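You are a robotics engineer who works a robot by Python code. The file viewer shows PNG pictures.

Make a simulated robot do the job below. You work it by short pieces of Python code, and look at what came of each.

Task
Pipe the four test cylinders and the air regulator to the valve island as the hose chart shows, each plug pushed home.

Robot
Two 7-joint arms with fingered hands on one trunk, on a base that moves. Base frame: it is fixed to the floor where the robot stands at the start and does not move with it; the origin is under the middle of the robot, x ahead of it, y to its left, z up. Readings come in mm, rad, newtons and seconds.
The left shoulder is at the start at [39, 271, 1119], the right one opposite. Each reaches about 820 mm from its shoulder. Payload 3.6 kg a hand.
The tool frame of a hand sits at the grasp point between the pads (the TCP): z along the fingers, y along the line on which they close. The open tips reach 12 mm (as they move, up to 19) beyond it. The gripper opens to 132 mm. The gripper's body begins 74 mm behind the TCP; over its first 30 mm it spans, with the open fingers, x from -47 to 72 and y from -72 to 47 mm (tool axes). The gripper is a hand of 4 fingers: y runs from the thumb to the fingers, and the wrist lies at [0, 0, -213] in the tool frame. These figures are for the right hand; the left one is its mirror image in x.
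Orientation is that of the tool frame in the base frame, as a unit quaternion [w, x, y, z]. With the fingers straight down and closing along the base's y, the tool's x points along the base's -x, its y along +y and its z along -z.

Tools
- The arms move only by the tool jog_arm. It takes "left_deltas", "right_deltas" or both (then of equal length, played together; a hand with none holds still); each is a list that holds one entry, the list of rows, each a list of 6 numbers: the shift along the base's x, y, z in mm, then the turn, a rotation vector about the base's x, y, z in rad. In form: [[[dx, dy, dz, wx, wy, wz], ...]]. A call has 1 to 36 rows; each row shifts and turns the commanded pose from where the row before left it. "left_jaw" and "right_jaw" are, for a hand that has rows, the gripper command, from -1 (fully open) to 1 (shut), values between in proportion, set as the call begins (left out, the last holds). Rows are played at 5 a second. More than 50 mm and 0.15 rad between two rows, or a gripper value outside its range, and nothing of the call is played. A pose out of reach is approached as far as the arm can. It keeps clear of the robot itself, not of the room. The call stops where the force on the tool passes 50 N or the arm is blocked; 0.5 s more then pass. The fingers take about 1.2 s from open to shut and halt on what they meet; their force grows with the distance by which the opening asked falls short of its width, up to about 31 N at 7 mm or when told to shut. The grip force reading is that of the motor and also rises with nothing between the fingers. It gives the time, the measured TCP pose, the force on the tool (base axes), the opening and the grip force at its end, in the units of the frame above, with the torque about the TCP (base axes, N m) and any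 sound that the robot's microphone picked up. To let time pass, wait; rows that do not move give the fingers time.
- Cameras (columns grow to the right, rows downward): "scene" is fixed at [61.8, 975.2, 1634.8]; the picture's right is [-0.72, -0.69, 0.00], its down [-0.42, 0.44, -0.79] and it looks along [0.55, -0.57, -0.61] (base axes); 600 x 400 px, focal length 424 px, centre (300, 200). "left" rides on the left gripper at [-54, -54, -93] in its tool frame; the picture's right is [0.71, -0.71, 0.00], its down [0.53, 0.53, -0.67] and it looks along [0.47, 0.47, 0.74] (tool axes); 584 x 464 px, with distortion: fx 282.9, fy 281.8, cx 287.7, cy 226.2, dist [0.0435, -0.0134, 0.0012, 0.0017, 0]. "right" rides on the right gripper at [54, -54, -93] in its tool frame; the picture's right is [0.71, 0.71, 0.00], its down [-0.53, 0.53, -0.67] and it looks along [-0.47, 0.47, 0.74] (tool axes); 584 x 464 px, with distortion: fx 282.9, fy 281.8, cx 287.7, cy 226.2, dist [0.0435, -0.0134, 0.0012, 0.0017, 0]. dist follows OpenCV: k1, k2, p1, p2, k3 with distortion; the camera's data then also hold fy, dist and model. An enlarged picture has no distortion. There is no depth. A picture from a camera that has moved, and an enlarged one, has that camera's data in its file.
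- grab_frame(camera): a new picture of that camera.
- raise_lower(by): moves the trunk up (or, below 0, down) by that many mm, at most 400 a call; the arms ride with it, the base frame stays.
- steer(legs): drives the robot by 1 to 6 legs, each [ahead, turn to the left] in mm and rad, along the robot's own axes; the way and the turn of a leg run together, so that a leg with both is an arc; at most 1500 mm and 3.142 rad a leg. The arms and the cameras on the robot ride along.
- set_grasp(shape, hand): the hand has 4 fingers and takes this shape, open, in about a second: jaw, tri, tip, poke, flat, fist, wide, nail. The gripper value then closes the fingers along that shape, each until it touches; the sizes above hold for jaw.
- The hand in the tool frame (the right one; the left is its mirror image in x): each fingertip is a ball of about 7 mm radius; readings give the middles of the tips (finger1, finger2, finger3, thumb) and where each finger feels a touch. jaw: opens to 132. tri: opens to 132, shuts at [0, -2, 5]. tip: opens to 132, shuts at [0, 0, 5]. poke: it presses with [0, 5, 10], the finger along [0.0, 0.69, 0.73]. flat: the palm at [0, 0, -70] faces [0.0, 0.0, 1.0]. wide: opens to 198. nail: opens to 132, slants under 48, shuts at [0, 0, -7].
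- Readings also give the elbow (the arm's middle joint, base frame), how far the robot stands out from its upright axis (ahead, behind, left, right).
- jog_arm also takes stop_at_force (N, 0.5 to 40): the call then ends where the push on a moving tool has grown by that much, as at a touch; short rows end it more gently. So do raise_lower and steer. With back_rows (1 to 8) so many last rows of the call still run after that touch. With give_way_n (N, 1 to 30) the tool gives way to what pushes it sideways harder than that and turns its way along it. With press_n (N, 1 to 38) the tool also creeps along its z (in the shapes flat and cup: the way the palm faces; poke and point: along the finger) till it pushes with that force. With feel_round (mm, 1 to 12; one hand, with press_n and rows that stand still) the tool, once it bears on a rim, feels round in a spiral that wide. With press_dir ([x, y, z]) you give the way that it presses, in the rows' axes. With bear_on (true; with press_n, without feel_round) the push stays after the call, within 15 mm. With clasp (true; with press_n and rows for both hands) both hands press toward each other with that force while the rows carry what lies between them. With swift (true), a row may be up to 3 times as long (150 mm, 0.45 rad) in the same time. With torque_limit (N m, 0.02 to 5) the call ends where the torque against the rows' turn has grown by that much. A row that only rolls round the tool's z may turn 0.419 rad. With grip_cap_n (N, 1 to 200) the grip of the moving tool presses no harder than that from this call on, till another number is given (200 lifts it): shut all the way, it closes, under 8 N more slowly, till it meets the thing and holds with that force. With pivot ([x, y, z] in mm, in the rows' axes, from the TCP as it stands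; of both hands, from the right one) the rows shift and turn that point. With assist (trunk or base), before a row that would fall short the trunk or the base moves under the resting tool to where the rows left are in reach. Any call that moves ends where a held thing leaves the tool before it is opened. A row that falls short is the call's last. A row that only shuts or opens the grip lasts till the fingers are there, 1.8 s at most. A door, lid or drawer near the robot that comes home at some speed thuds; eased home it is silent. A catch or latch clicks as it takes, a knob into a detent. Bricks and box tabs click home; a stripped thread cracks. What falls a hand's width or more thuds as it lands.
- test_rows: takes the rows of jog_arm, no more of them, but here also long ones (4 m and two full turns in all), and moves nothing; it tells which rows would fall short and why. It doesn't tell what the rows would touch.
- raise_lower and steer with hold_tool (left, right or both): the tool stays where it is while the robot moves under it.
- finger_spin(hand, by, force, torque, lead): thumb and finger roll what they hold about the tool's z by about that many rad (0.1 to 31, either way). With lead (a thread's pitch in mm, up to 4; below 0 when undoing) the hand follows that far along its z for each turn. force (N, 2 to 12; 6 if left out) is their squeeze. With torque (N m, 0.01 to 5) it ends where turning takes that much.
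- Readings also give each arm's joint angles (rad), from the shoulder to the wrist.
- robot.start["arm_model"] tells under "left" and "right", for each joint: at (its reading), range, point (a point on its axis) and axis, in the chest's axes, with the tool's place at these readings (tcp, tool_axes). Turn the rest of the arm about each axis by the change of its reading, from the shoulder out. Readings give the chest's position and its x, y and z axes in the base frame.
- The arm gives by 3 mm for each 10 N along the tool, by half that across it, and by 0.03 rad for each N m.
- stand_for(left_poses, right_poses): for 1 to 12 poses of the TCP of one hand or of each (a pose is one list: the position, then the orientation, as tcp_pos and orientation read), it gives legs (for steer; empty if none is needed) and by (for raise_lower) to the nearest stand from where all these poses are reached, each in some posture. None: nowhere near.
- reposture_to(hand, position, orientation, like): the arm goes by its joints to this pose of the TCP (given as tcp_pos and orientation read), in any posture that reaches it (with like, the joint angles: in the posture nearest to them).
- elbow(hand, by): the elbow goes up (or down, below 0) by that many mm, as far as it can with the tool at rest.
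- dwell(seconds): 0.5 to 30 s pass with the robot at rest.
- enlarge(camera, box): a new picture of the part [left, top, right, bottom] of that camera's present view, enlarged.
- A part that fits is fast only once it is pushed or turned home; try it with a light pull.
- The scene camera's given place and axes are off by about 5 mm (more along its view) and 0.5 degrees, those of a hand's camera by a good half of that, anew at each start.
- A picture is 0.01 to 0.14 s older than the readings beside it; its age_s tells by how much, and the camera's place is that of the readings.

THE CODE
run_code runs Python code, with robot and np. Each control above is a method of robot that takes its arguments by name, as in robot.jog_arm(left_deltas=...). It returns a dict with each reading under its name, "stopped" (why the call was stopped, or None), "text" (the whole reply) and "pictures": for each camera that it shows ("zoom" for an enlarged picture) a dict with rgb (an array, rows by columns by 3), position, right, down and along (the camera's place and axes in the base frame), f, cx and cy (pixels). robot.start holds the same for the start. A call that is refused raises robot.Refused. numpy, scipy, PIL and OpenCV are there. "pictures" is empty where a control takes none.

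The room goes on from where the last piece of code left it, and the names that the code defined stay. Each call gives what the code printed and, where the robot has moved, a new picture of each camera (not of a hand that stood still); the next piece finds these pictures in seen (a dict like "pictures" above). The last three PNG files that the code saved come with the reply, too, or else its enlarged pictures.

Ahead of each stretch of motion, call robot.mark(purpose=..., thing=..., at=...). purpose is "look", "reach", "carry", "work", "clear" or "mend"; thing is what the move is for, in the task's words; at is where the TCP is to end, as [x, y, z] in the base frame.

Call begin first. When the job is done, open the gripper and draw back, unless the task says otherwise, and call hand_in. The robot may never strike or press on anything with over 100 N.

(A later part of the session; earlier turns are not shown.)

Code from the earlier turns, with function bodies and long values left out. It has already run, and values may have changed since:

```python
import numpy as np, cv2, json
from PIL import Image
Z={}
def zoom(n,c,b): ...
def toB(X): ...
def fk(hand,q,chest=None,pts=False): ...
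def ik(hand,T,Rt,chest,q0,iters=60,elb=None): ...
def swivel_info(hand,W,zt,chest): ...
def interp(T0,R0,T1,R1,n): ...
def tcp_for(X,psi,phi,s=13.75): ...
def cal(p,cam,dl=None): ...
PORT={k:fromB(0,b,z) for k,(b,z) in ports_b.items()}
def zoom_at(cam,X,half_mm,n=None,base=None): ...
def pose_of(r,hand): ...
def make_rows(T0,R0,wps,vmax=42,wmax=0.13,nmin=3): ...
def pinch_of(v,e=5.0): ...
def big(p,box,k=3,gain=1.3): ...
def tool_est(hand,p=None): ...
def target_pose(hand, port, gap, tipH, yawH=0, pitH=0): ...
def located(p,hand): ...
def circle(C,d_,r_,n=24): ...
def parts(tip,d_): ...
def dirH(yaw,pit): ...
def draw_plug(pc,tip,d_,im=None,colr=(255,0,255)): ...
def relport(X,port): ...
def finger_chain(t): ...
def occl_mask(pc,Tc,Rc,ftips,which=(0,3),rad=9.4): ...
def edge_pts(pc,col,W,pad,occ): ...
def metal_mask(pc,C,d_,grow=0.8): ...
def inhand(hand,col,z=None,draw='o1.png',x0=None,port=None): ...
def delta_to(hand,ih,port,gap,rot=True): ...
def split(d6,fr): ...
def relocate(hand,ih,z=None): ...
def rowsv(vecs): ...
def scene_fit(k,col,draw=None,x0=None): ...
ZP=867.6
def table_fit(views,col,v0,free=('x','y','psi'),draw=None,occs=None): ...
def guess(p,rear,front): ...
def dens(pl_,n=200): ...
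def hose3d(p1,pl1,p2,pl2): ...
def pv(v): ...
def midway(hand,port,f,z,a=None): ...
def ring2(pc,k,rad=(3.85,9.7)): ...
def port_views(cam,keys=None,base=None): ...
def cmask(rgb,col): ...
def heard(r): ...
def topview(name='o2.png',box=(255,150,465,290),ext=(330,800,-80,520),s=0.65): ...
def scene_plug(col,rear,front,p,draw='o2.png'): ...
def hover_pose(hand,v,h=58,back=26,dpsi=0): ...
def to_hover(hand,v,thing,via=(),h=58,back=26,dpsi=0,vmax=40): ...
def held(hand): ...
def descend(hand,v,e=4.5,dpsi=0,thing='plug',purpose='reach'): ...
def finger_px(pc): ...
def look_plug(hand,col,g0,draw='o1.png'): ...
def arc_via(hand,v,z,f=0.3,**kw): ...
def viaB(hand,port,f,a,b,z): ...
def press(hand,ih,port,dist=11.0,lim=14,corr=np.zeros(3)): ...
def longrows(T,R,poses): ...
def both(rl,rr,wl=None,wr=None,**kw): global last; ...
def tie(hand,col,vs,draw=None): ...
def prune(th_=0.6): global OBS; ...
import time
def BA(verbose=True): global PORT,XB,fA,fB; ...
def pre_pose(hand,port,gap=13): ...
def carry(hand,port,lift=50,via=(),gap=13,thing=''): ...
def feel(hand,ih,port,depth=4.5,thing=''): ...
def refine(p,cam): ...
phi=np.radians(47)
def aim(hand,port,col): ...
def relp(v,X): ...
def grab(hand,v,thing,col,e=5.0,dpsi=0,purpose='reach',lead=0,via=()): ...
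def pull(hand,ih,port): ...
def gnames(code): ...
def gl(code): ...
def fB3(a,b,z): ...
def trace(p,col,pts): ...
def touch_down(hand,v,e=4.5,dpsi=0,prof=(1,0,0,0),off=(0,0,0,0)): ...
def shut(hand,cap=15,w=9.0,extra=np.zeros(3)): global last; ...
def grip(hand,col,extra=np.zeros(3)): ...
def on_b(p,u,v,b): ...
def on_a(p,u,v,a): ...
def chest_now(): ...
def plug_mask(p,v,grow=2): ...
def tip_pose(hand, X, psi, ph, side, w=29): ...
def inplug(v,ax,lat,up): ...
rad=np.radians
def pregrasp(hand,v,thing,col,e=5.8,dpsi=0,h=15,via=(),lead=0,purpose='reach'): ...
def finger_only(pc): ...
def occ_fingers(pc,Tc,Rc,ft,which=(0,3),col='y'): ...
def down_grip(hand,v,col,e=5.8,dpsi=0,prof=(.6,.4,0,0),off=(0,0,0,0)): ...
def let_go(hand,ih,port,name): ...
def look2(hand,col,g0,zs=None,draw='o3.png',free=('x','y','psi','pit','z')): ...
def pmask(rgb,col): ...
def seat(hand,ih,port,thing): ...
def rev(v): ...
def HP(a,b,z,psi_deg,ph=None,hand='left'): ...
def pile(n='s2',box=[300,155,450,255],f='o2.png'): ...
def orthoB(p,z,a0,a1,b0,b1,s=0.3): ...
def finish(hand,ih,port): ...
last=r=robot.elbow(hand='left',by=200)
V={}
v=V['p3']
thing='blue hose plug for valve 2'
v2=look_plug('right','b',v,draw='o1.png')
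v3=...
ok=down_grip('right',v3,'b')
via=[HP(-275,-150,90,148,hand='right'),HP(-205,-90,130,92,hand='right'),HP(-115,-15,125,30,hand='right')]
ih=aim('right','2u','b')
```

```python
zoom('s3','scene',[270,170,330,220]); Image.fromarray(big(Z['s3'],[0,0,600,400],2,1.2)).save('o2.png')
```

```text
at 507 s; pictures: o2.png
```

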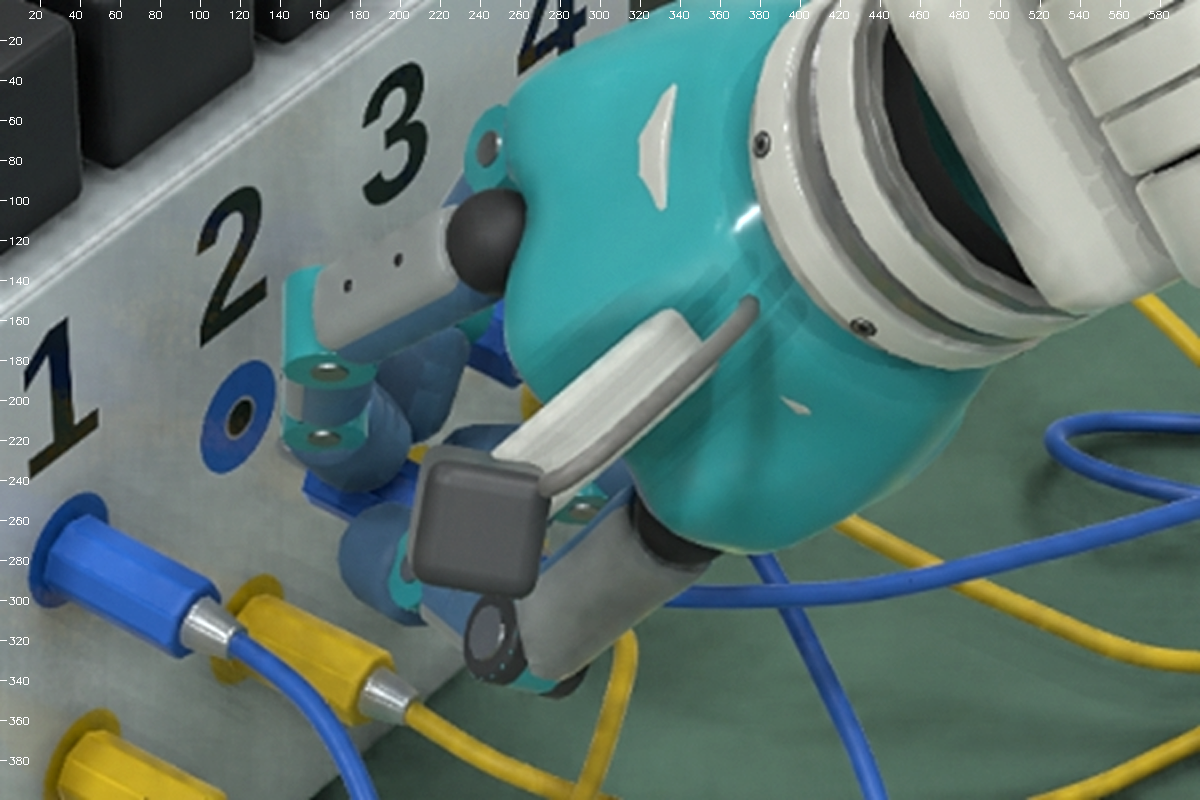

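```python
ih,ok=seat('right',ih,'2u','blue hose plug into valve 2 upper port'); print(ok)
```

```text
corr [10.5 -2.7 -1.6] [-0.5  3.7 -0.7] angle 3.8
feel: stopped in row 9 (right hand): the force on the tool changed by as much as was asked; the commanded pose now lies on the row's line, as far along as the tool got F [-0.7, 0.9, 0.3] []
right [('4u', [1.8, 0.7], 0.6, np.float64(1.01))]
tip rel port [ 4.  -2.3 -0.9]
check the entry
False
at 510 s; pictures: scene, right, o1.png
```

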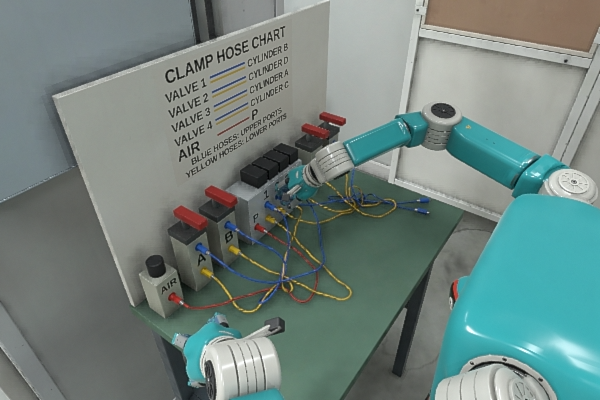

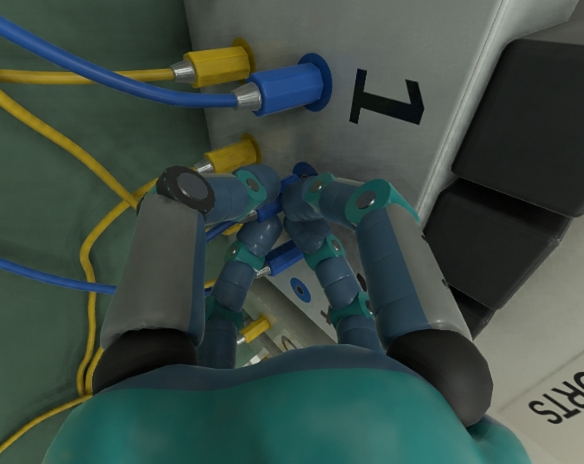

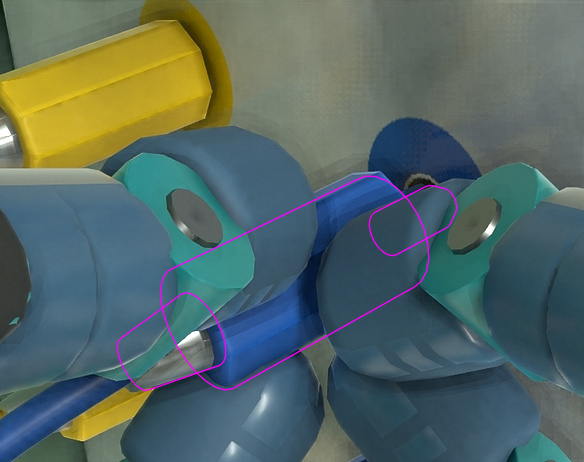

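```python
ih2=inhand('right','b',port='2u',x0=ih['x'],draw='o1.png'); print(relport(ih2['tip'],'2u'),last['right_finger_force'],last['right_fingertips'])
zoom('s3','scene',[272,185,302,205]); Image.fromarray(big(Z['s3'],[0,0,600,400],2,1.2)).save('o2.png')
```

```text
inhand e 5.0 lat 0.2 up -1.9 yaw 1.6 pit 7.0 roll -4 tipH [25.7  1.5 -8.7] n 171 med 0.11 rings 1 mid [ -4.1   0.5 -10.5]
[ 4.1 -0.9  0.4] 13.9 [[4.5, 0.1, 1.1], [-0.5, 6.2, 1.3], [-14.1, -0.4, 4.5], [0.0, -15.0, 3.8]]
at 510 s; pictures: o1.png, o2.png
```

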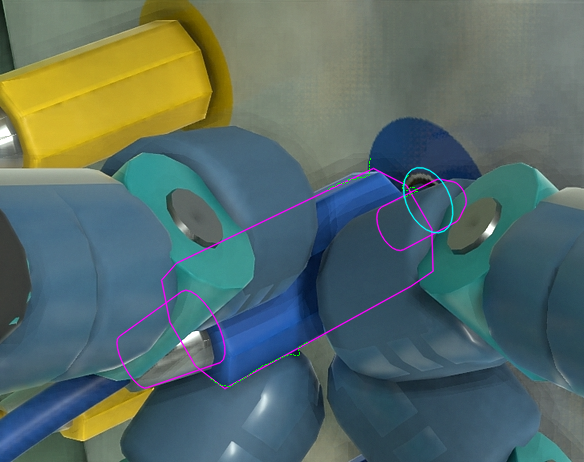

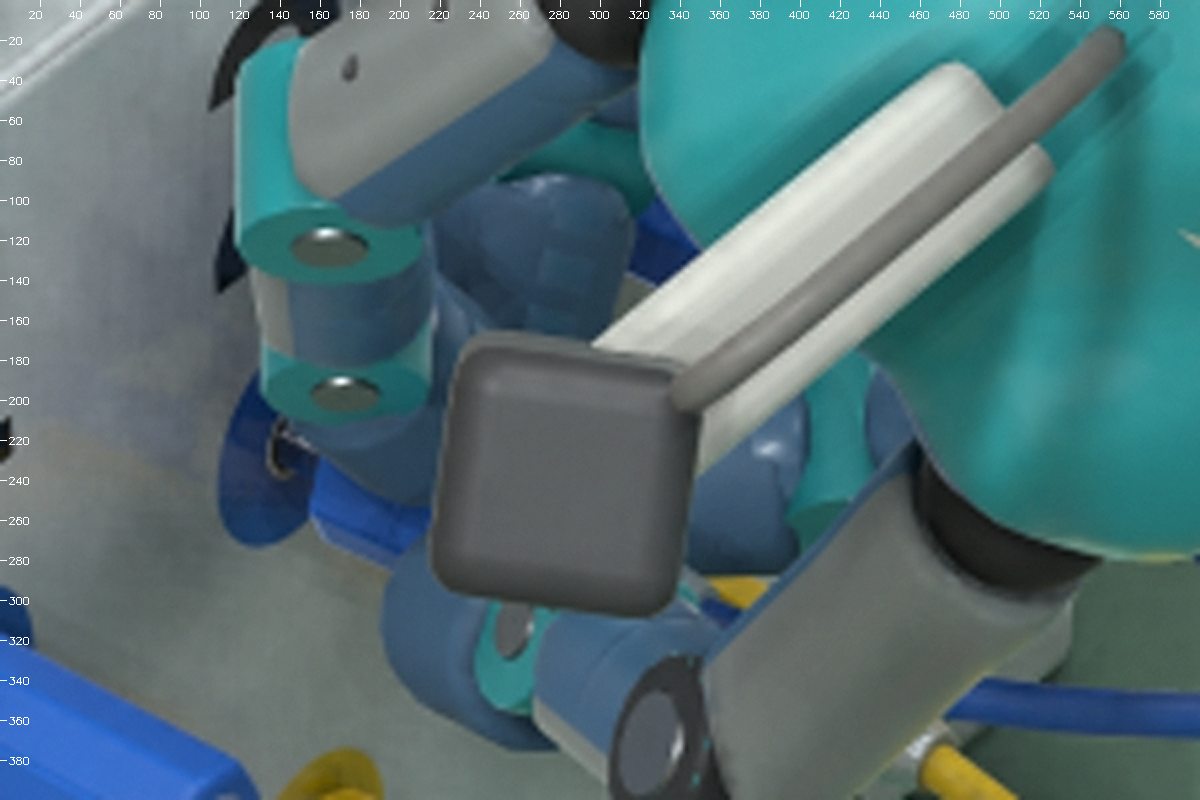

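```python
ih,ok=finish('right',ih,'2u'); print(ok)
```

```text
press: None F [-12.7  -3.1   0.2] ['heard: snap'] gf 14.8 [[-14.1, -0.4, 4.5], [0.0, -15.0, 3.8]]
right [('4u', [0.9, 1.5], 1.0, np.float64(0.97))]
tip rel port [10.6 -0.1  1.1]
right [('4u', [-0.1, -0.9], 1.0, np.float64(0.98))]
pull: F [4.  0.9 0.9] along 4.0 [] tip rel port [ 8.9 -0.3  0.4] room 16.7
True
at 513 s; pictures: scene, right, o1.png
```

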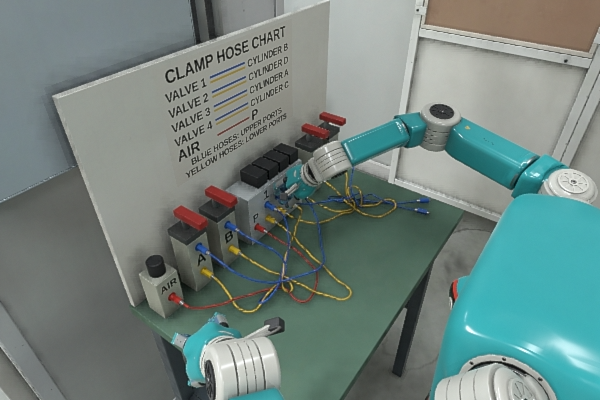

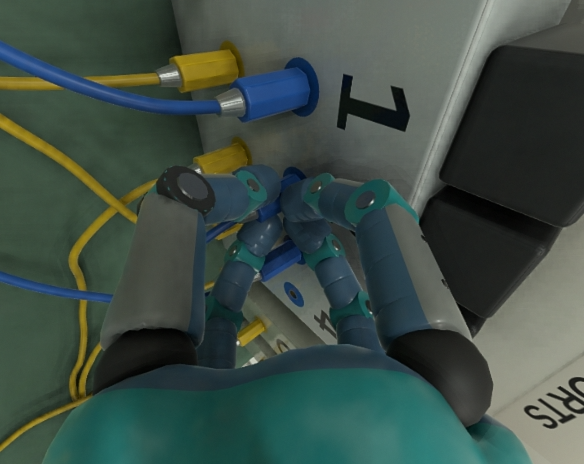

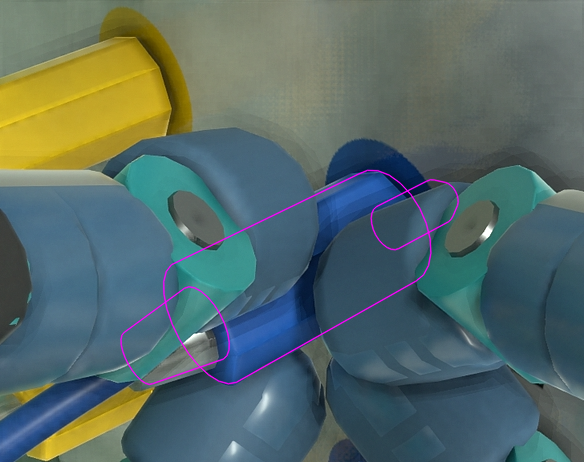

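```python
let_go('right',ih,'2u','BH2')
time.sleep(0.3)
pile('s2',[315,165,445,250],'o2.png')
zoom('s3','scene',[325,180,400,225]); Image.fromarray(big(Z['s3'],[0,0,600,400],2,1.2)).save('o1.png')
print(toB(pose_of(last,'right')[0]))
```

```text
slide None [6.0, 1.6, 0.9]
let go: None [0.2, 0.2, -0.1] [] 29.7
[-29.4   1.6 130.7]
at 516 s; pictures: scene, right, o2.png, o1.png
```

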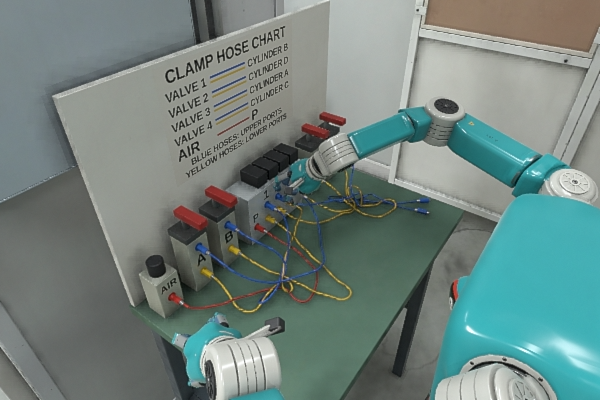

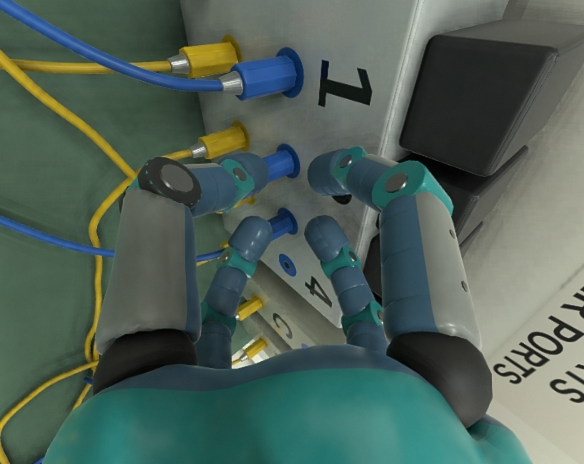

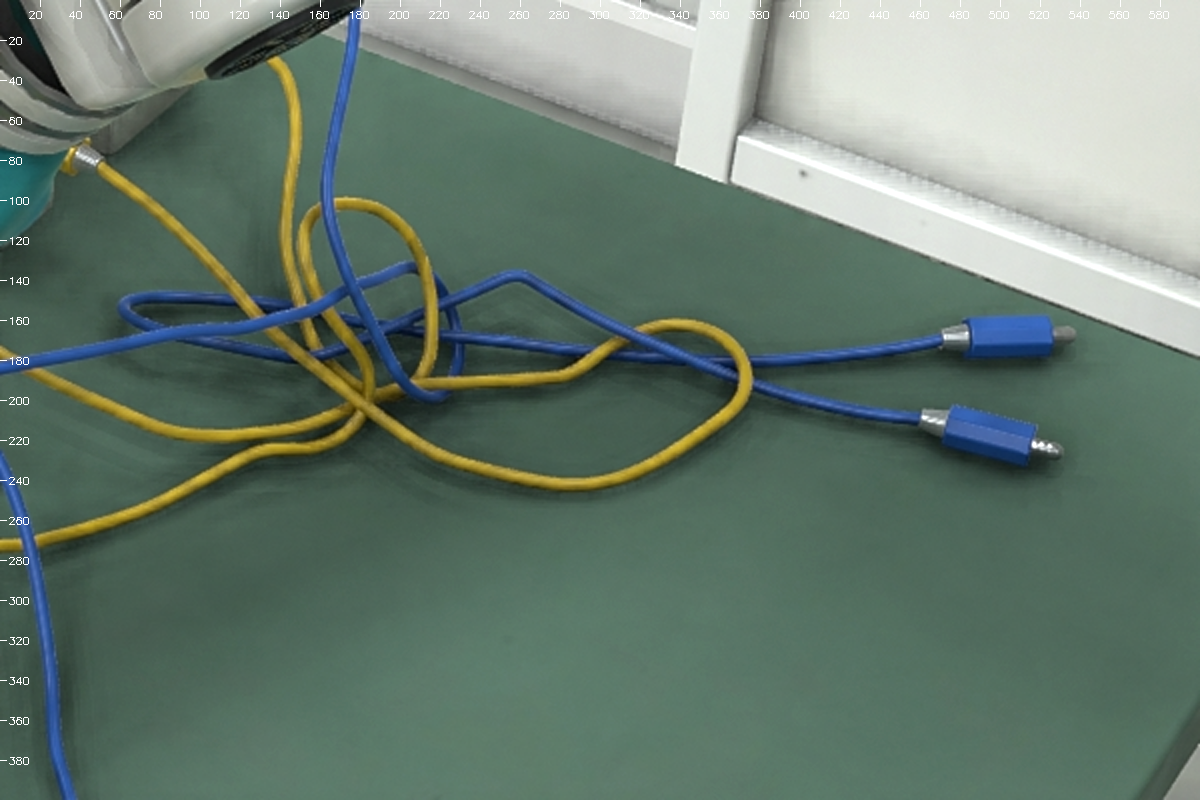

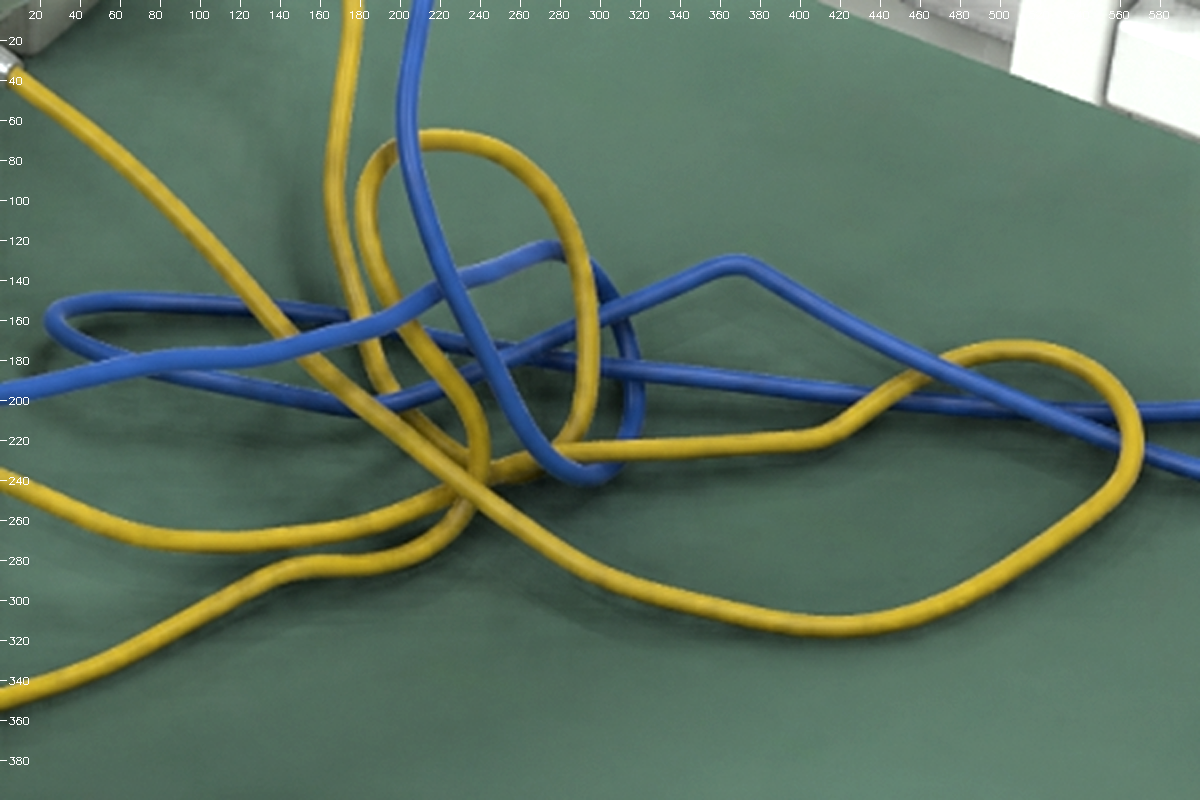

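```python
pc=cal(Z['s2'],'scene')
for n,(r_,f_) in dict(p5=((473,212),(516,222)),p6=((483,168),(526,167))).items():
    V[n]=scene_plug('b',r_,f_,pc,draw='o2.png')
v=V['p6']
print(relp(v,np.array([[V['p5']['x'],V['p5']['y'],ZP]])))
via=[HP(-72,-15,165,18,hand='right'),HP(-155,-120,170,75,hand='right'),HP(-225,-245,130,150,hand='right')]
Th,Rh=hover_pose('right',v,56,24,0)
rows=make_rows(*pose_of(last,'right'),via+[(Th,Rh)],40); print(len(rows))
print(robot.test_rows(right_deltas=[rows[:36]])['text'])
print(toB(Th-Rh[:,2]*213),toB(Th-Rh[:,2]*260))
```

```text
scene {'z': 867.6, 'pit': 0.0, 'roll': 54.03, 'x': 471.4, 'y': 54.54, 'psi': -159.79, 'med': 0.11, 'n': 90.0} B [-300.2 -274.9    7.6]
scene {'z': 867.6, 'pit': 0.0, 'roll': 5.45, 'x': 493.88, 'y': 7.29, 'psi': -132.93, 'med': 0.13, 'n': 94.0} B [-284.2 -324.7    7.6]
[[-11.5 -48.6   0. ]]
32
every row is in reach
right fingertips at the last pose, as now bent (base frame): [[511.0, 5.0, 945.0], [489.0, 26.0, 945.0], [503.0, 40.0, 924.0], [525.0, 20.0, 924.0]]
[-143.4 -208.8  222.3] [-116.8 -187.   254.3]
at 516 s; pictures: scene, o2.png
```

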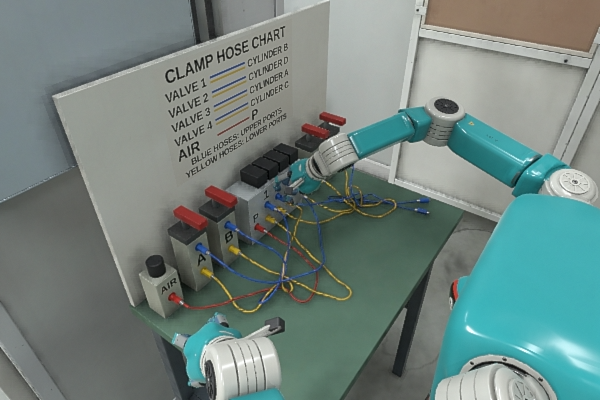

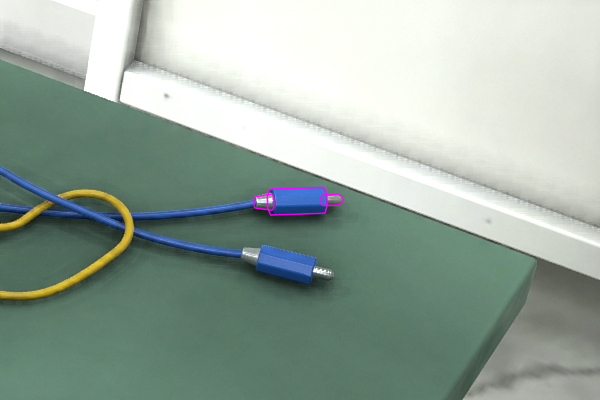

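```python
ch=chest_now()
for n,dp in (('p5',0),('p6',0),('p6',-12),('p6',-20)):
    vv=V[n]; Th,Rh=hover_pose('right',vv,56,24,rad(dp)); Rg=Rh; Tg=tcp_for(pinch_of(vv,5.8),vv['psi']+rad(dp),phi,s=13.7)
    q=np.array(last['right_joint angles']); T0,R0=fk('right',q,ch); okk=True
    for T1,R1 in via+[(Th,Rh),(Tg,Rg)]:
        for T,Rr in interp(T0,R0,T1,R1,12): q,o=ik('right',T,Rr,ch,q,20); okk&=o
        T0,R0=T1,R1
    print(n,dp,okk,np.round(q,2),fk('right',q,ch,True)[2][3],swivel_info('right',Th-Rh[:,2]*213,Rh[:,2],ch),swivel_info('right',Tg-Rg[:,2]*213,Rg[:,2],ch))
```

```text
p5 0 True [ 1.6  1.1 -1.8  1.6  2.2 -1.9 -1.9] [ 429.2  -74.6 1145.8] (np.float64(483.2557313114338), [94, 107, 130, 149]) (np.float64(465.2795659155573), [84, 99, 125, 144])
p6 0 True [ 1.8  1.1 -2.1  1.7  2.  -1.8 -2.3] [ 431.7  -53.2 1182.7] (np.float64(461.0311566265231), [85, 106, 134, 154]) (np.float64(448.50250976317875), [76, 99, 129, 149])
p6 -12 True [ 1.8  1.1 -2.   1.6  2.1 -1.8 -2.2] [ 430.   -62.4 1172.2] (np.float64(482.48599186182906), [90, 108, 134, 152]) (np.float64(467.5632218683927), [81, 101, 129, 148])
p6 -20 True [ 1.7  1.1 -2.   1.5  2.1 -1.8 -2.1] [ 427.7  -69.6 1165.6] (np.float64(494.31859898674645), [94, 109, 133, 151]) (np.float64(478.1162318205014), [85, 102, 128, 147])
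at 516 s; pictures: none, as the robot has not moved
```

```python
thing='blue hose plug for cylinder C'; v=V['p6']
r=to_hover('right',v,thing,via=via,h=56,back=24)
time.sleep(0.3)
v2=look_plug('right','b',v,draw='o1.png')
if r and not r['stopped'] and np.hypot(v2['x']-v['x'],v2['y']-v['y'])<4 and v2['med']<0.2:
    r=pregrasp('right',v2,thing,'b',h=14,lead=-5); print(r['stopped'],r['right_wrist_force'])
    time.sleep(0.3)
    v3=look_plug('right','b',v2,draw='o2.png')
```

```text
stopped: None t 522.9
right tcp [508.4, 26.2, 939.4] B [-267.3 -307.9   79.4] F [0.2, -0.6, 0.4] w 29.8 gf 0.1 q [1.915, 1.042, -2.058, 1.623, 2.042, -1.89, -2.314] elb [426.8, -38.5, 1213.0]
   tips [[21.2, -0.4, 4.7], [0.0, 21.5, 4.2], [-21.4, -0.1, 4.6], [-0.3, -20.4, 5.2]] []
{'z': 867.6, 'pit': 0.0, 'roll': 4.61, 'x': 493.47, 'y': 6.09, 'psi': -133.77, 'med': 0.04, 'n': 429.0} B [-284.7 -325.8    7.6]
None [0.2, -0.3, 0.0]
{'z': 867.6, 'pit': 0.0, 'roll': 5.52, 'x': 493.33, 'y': 6.43, 'psi': -133.71, 'med': 0.04, 'n': 262.0} B [-284.8 -325.5    7.6]
at 524 s; pictures: scene, right, o1.png, o2.png
```

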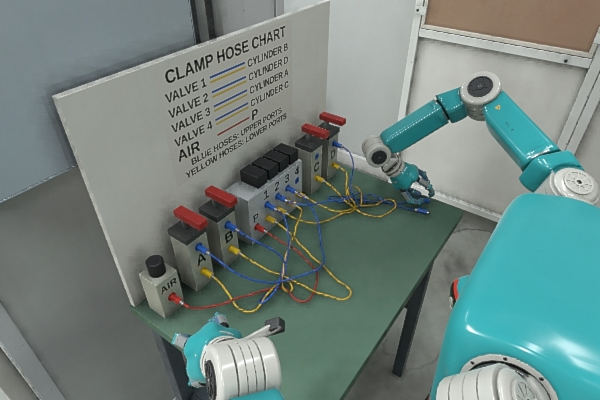

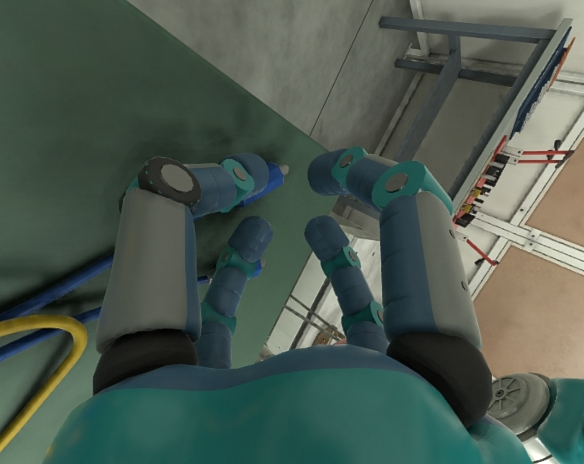

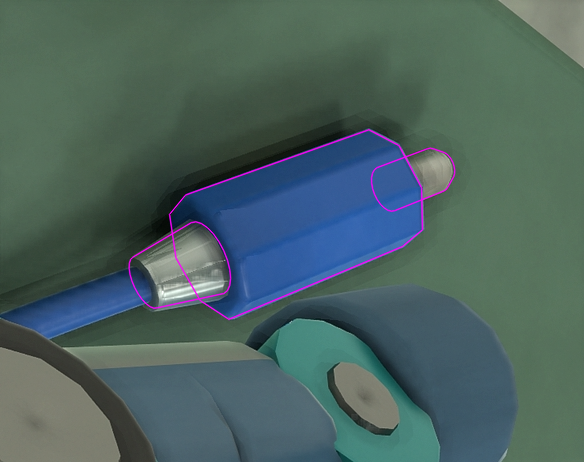

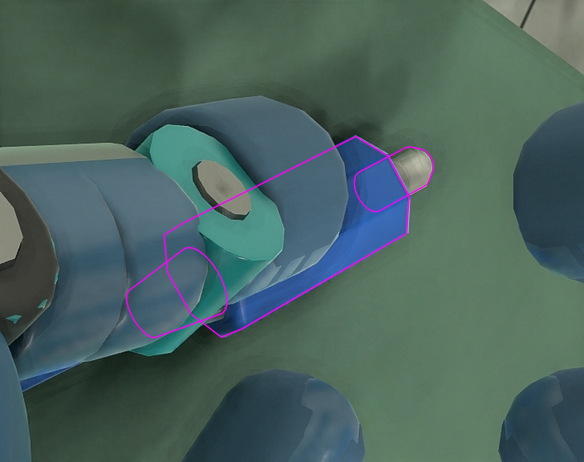

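```python
ok=down_grip('right',v3,'b'); print(ok)
```

```text
stopped in row 7 (right hand): the force on the tool changed by as much as was asked; the commanded pose now lies on the row's line, as far along as the tool got []
down: axial -0.8 lateral 0.8 up 0.7 F [-0.1, 0.5, 2.6] touch [None, None, [-24.9, -4.5, 9.2], [-4.1, -21.3, 11.6]] rear tips z [867.5 868.2]
tips [[-0.7, -13.5, -0.1], [-0.9, 14.5, 0.6]] [1.817, 1.058, -2.093, 1.669, 1.977, -1.765, -2.283] [430.0, -50.4, 1189.3]
shut: w 17.1 gf 14.6 tips [[6.0, -0.2, -0.7], [0.1, 6.7, 1.0], [-15.0, 0.1, 4.2], [0.5, -14.0, 5.3]] F [-0.3, -0.6, 4.4] [None, None, [-13.6, -3.4, 5.0], [-3.3, -12.2, 5.0]]
inhand e 6.6 lat 0.0 up -1.1 yaw -1.7 pit -1.5 roll 4 tipH [ 25.1  -1.  -12.4] n 156 med 0.05 rings 0 mid [ -3.4  -0.2 -10.6]
True
at 528 s; pictures: scene, right, o3.png
```

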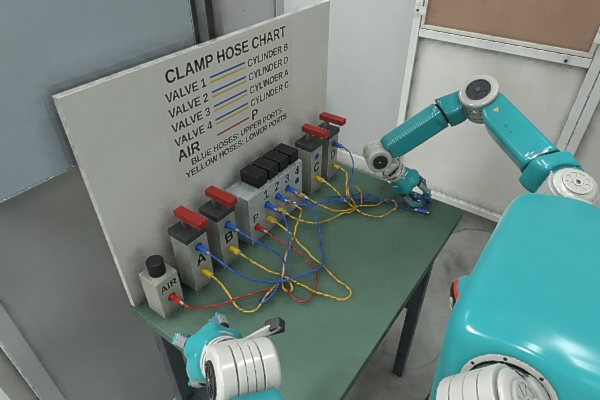

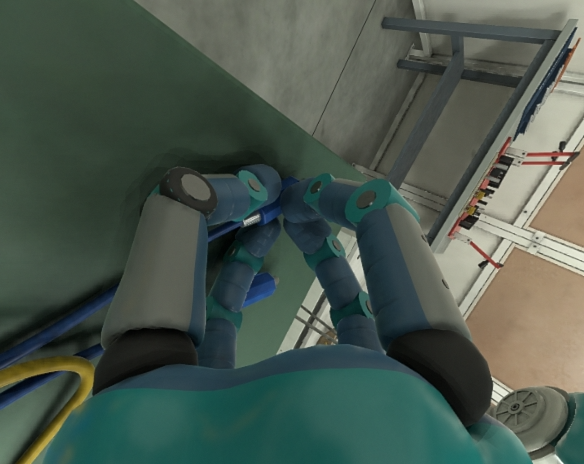

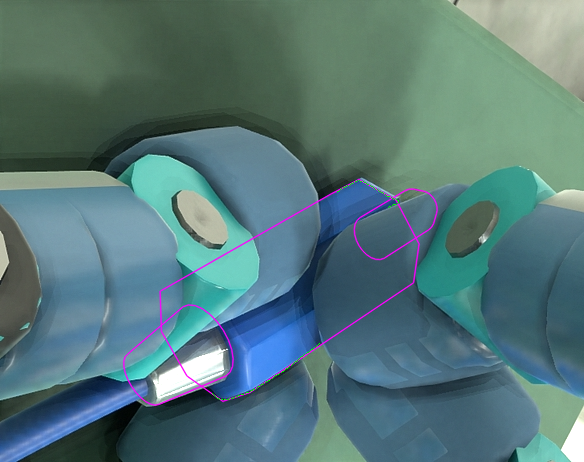

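```python
via=[HP(-240,-335,55,195,hand='right'),HP(-185,-305,115,130,hand='right'),HP(-130,-235,150,55,hand='right')]
r=carry('right','Cu',lift=25,via=via,thing='blue hose plug for cylinder C')
if r:
    print(held('right'))
    ih=aim('right','Cu','b')
```

```text
carried: None [] gf 7.2 tips [[-15.7, -0.2, 4.7], [-0.2, -12.4, 4.8]] F [0.2, -0.2, -0.6] q [1.92, 1.185, -1.838, 1.85, 1.028, -0.846, 2.154] elbow [401.5, -76.1, 1223.4] []
True
right [('Cu', [-0.4, 0.3], 0.6, np.float64(1.0))]
inhand e 5.7 lat 0.1 up -3.9 yaw -3.3 pit -1.5 roll 18 tipH [ 25.8  -2.7 -15.3] n 151 med 0.06 rings 1 mid [ -3.4  -1.2 -10.6]
tip rel port [-12.3  -2.2  -2. ]
at 535 s; pictures: scene, right, o1.png
```

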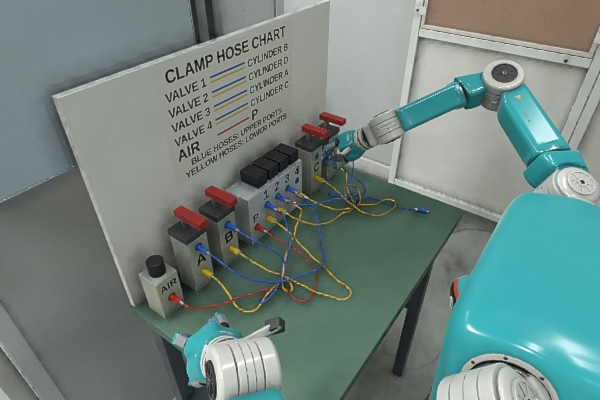

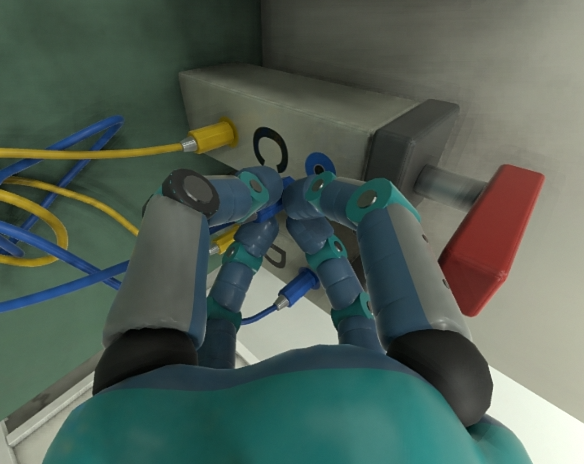

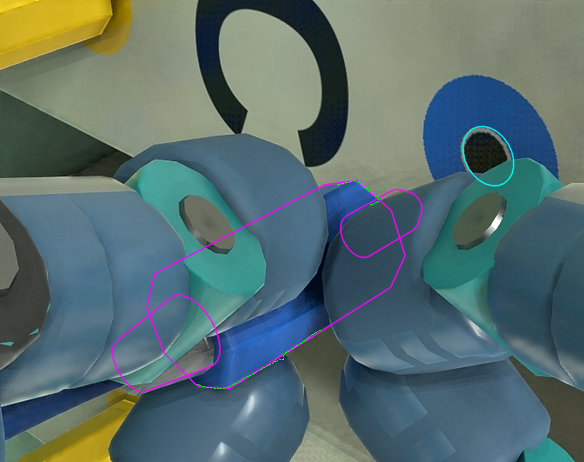

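```python
z=cal(zoom_at('scene',ih['tip']-fA*15,30),'scene')
im=draw_plug(z,ih['tip'],ih['d']); Image.fromarray(cv2.resize(im,None,fx=2,fy=2,interpolation=cv2.INTER_CUBIC)).save('o2.png')
ihb=inhand('right','b',port='Cu',x0=ih['x'],draw='dbg'); print(relport(ihb['tip'],'Cu'))
print(last['right_fingertips'],last.get('right_touch'))
```

```text
inhand e 5.7 lat 0.1 up -3.9 yaw -3.4 pit -1.5 roll 18 tipH [ 25.8  -2.8 -15.3] n 152 med 0.07 rings 1 mid [ -3.4  -1.2 -10.6]
[-12.3  -2.2  -2. ]
[[6.2, 0.7, 1.0], [0.8, 7.7, 2.5], [-15.7, -0.2, 4.7], [-0.2, -12.4, 4.8]] [None, None, [-14.1, -3.2, 6.6], [-4.8, -10.5, 5.3]]
at 535 s; pictures: o2.png, o1.png
```

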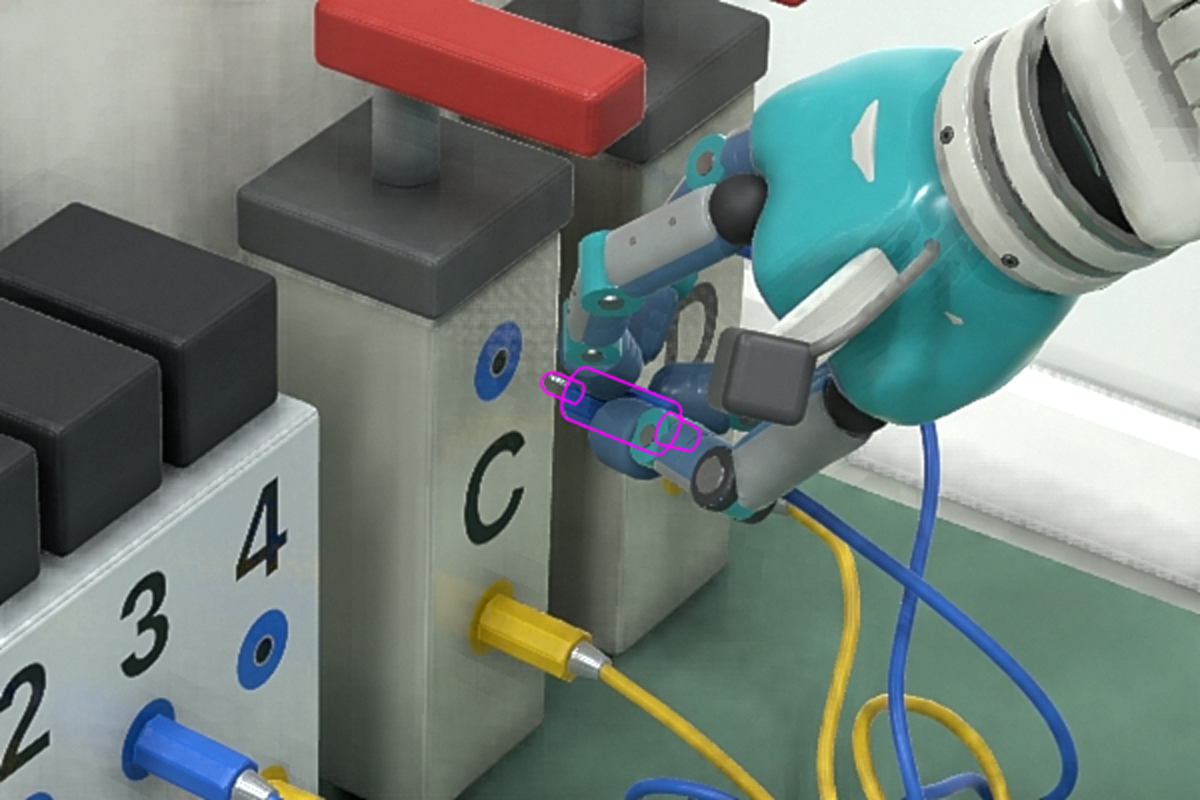

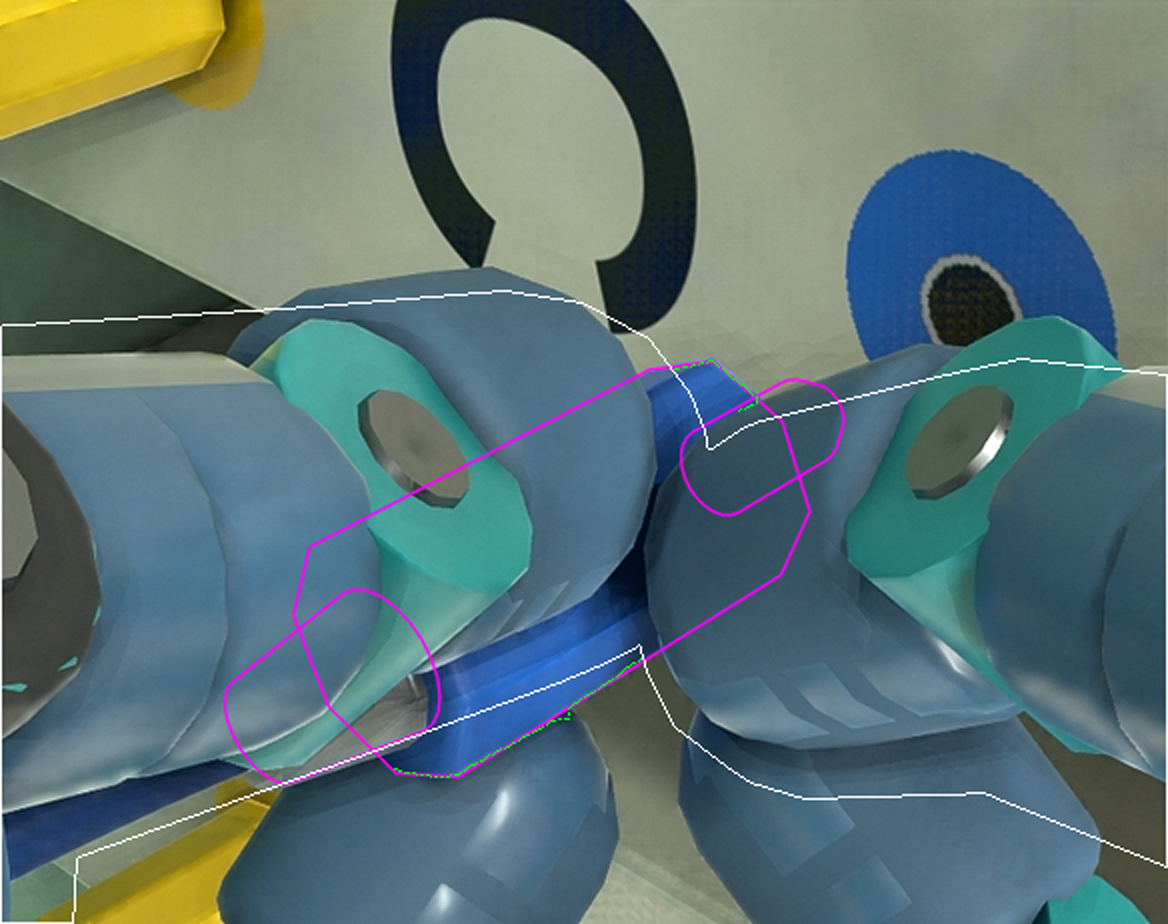

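```python
ih=feel('right',ih,'Cu',depth=5.0,thing='blue hose plug into cylinder C upper port')
ih2=inhand('right','b',port='Cu',x0=ih['x'],draw='o2.png'); print(relport(ih2['tip'],'Cu'),last['right_finger_force'],last['right_fingertips'],last.get('right_touch'))
```

```text
corr [8.9 3.5 2. ] [-0. -0. -0.] angle 1.8
feel: stopped in row 9 (right hand): the force on the tool changed by as much as was asked; the commanded pose now lies on the row's line, as far along as the tool got F [-1.6, 0.5, 0.3] []
right []
tip rel port [ 3.3 -0.9 -1.7]
inhand e 5.4 lat 0.3 up -4.0 yaw 0.9 pit 4.7 roll -23 tipH [ 25.6  -1.  -11.3] n 135 med 0.13 rings 0 mid [-3.9 -1.8 -9.7]
[3.  0.8 2.2] 15.2 [[3.4, -0.2, 0.3], [0.2, 7.2, 0.8], [-15.7, -0.2, 4.7], [-0.6, -11.1, 2.9]] [None, None, [-13.8, -3.2, 6.0], [-3.1, -10.2, 4.1]]
at 538 s; pictures: scene, right, o1.png, o2.png
```

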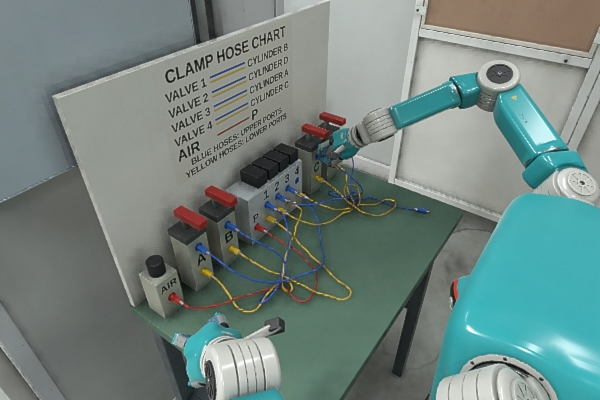

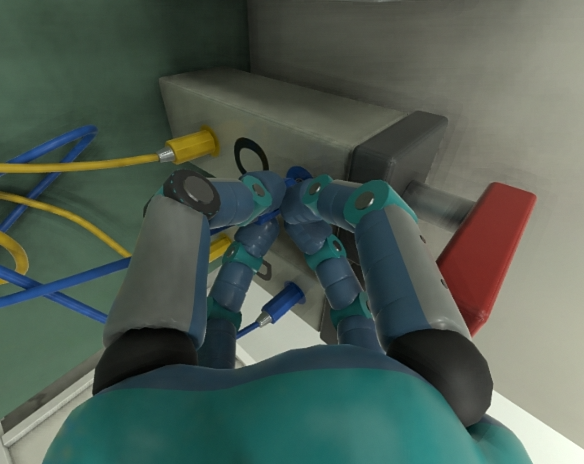

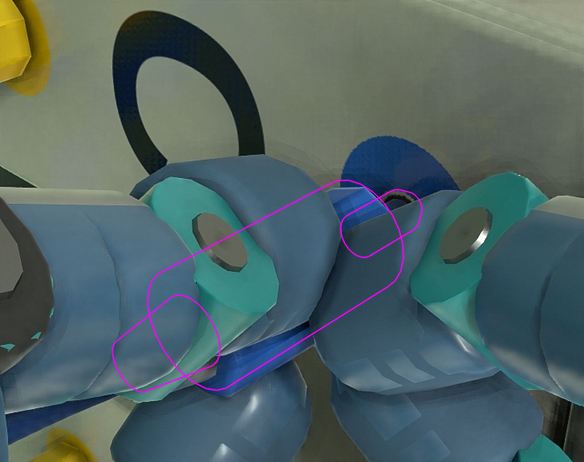

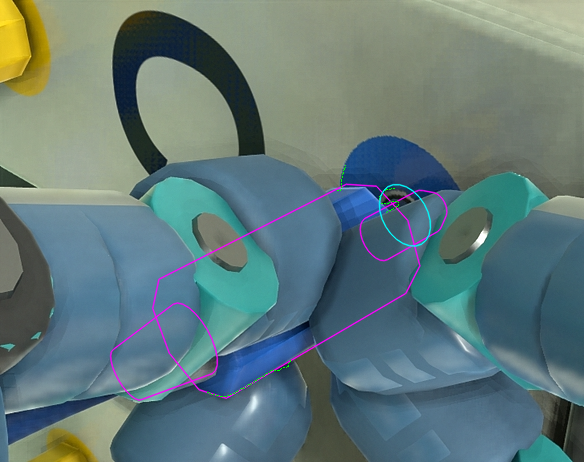

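```python
z=cal(zoom_at('scene',PORT['Cu']-fA*12,22),'scene')
im=draw_plug(z,PORT['Cu']+fA*3.2,fA); raw=np.clip(z['rgb']*1.3,0,255).astype(np.uint8)
Image.fromarray(cv2.resize(np.vstack([raw,im]),None,fx=1.5,fy=1.5,interpolation=cv2.INTER_CUBIC)).save('o2.png')
```

```text
at 538 s; pictures: o2.png
```

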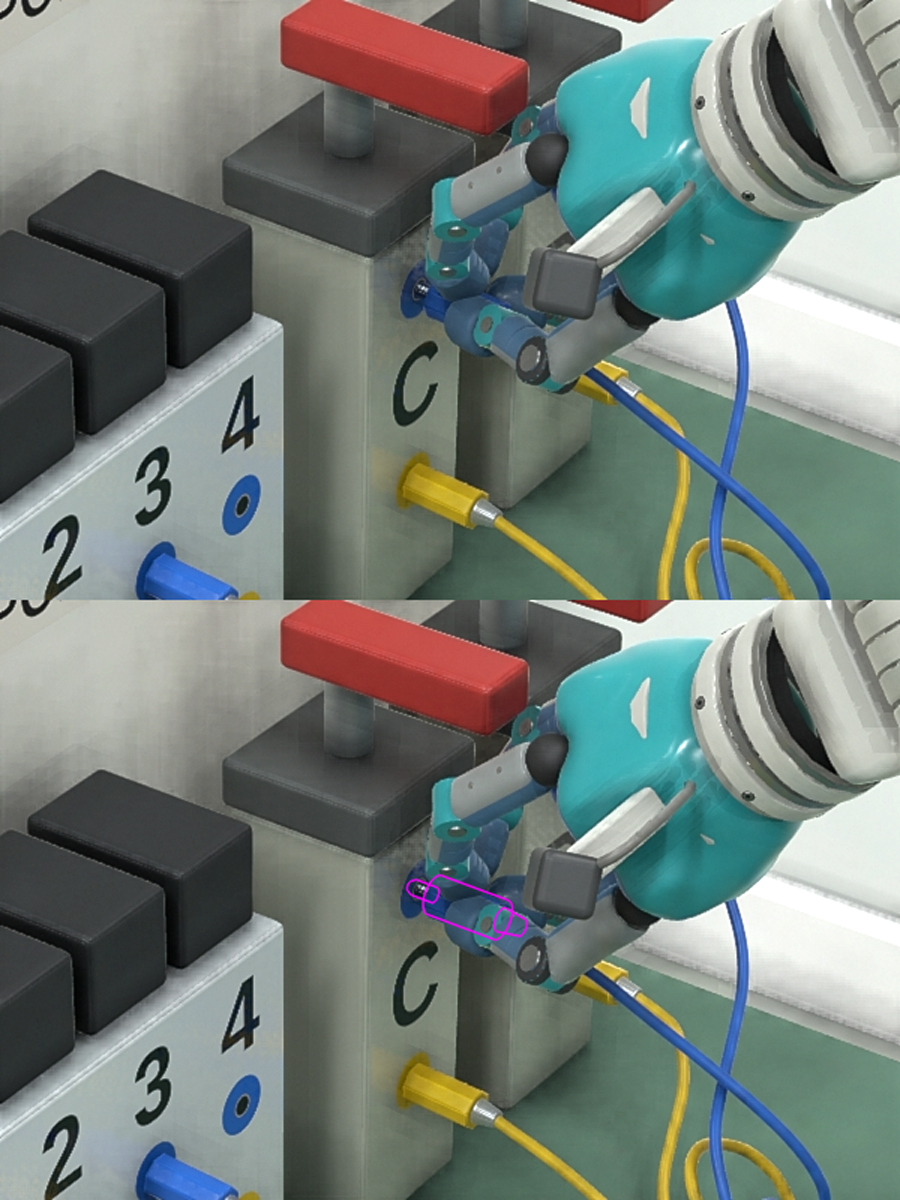

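```python
ih,ok=finish('right',ih,'Cu'); print(ok)
```

```text
press: None F [-11.8  -3.8   0.2] ['heard: snap'] gf 14.6 [[-15.7, -0.2, 4.7], [-0.6, -11.1, 2.9]]
right []
tip rel port [11.   0.2 -0.6]
right []
pull: F [ 3.5  0.7 -1.1] along 3.6 [] tip rel port [ 7.5  0.3 -0.2] room 18.3
True
at 542 s; pictures: scene, right, o1.png
```

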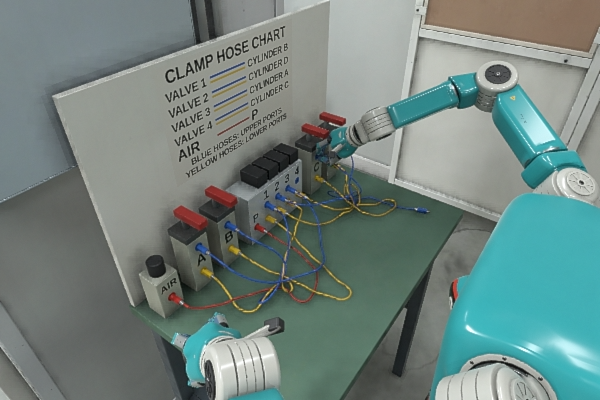

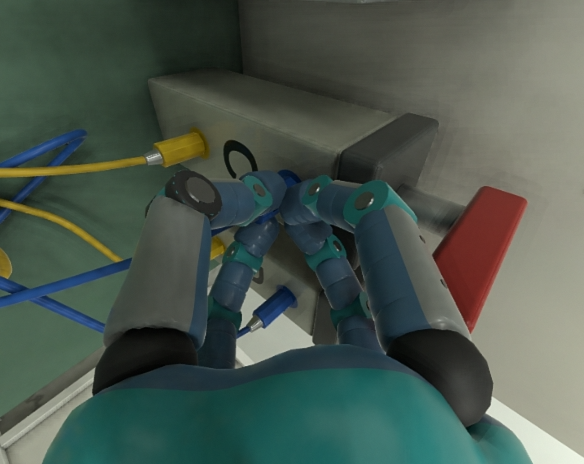

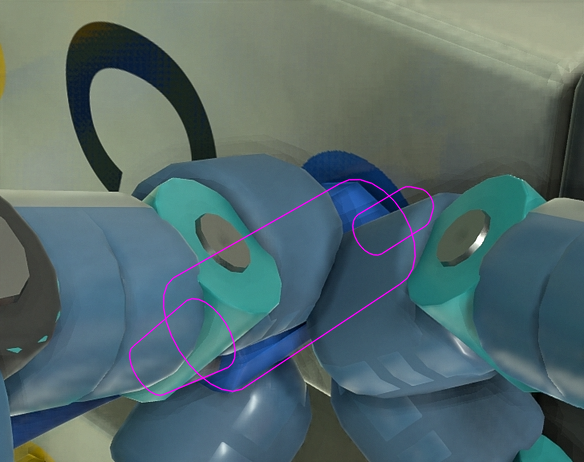

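```python
let_go('right',ih,'Cu','BH3')
time.sleep(0.3)
pile('s2',[300,150,450,250],'o2.png')
zoom('s3','scene',[325,175,400,225]); Image.fromarray(big(Z['s3'],[0,0,600,400],2,1.2)).save('o1.png')
print(toB(pose_of(last,'right')[0]))
```

```text
let go: None [0.4, -0.8, 0.4] [] 29.9
[ -45.2 -181.6  159.3]
at 543 s; pictures: scene, right, o2.png, o1.png
```

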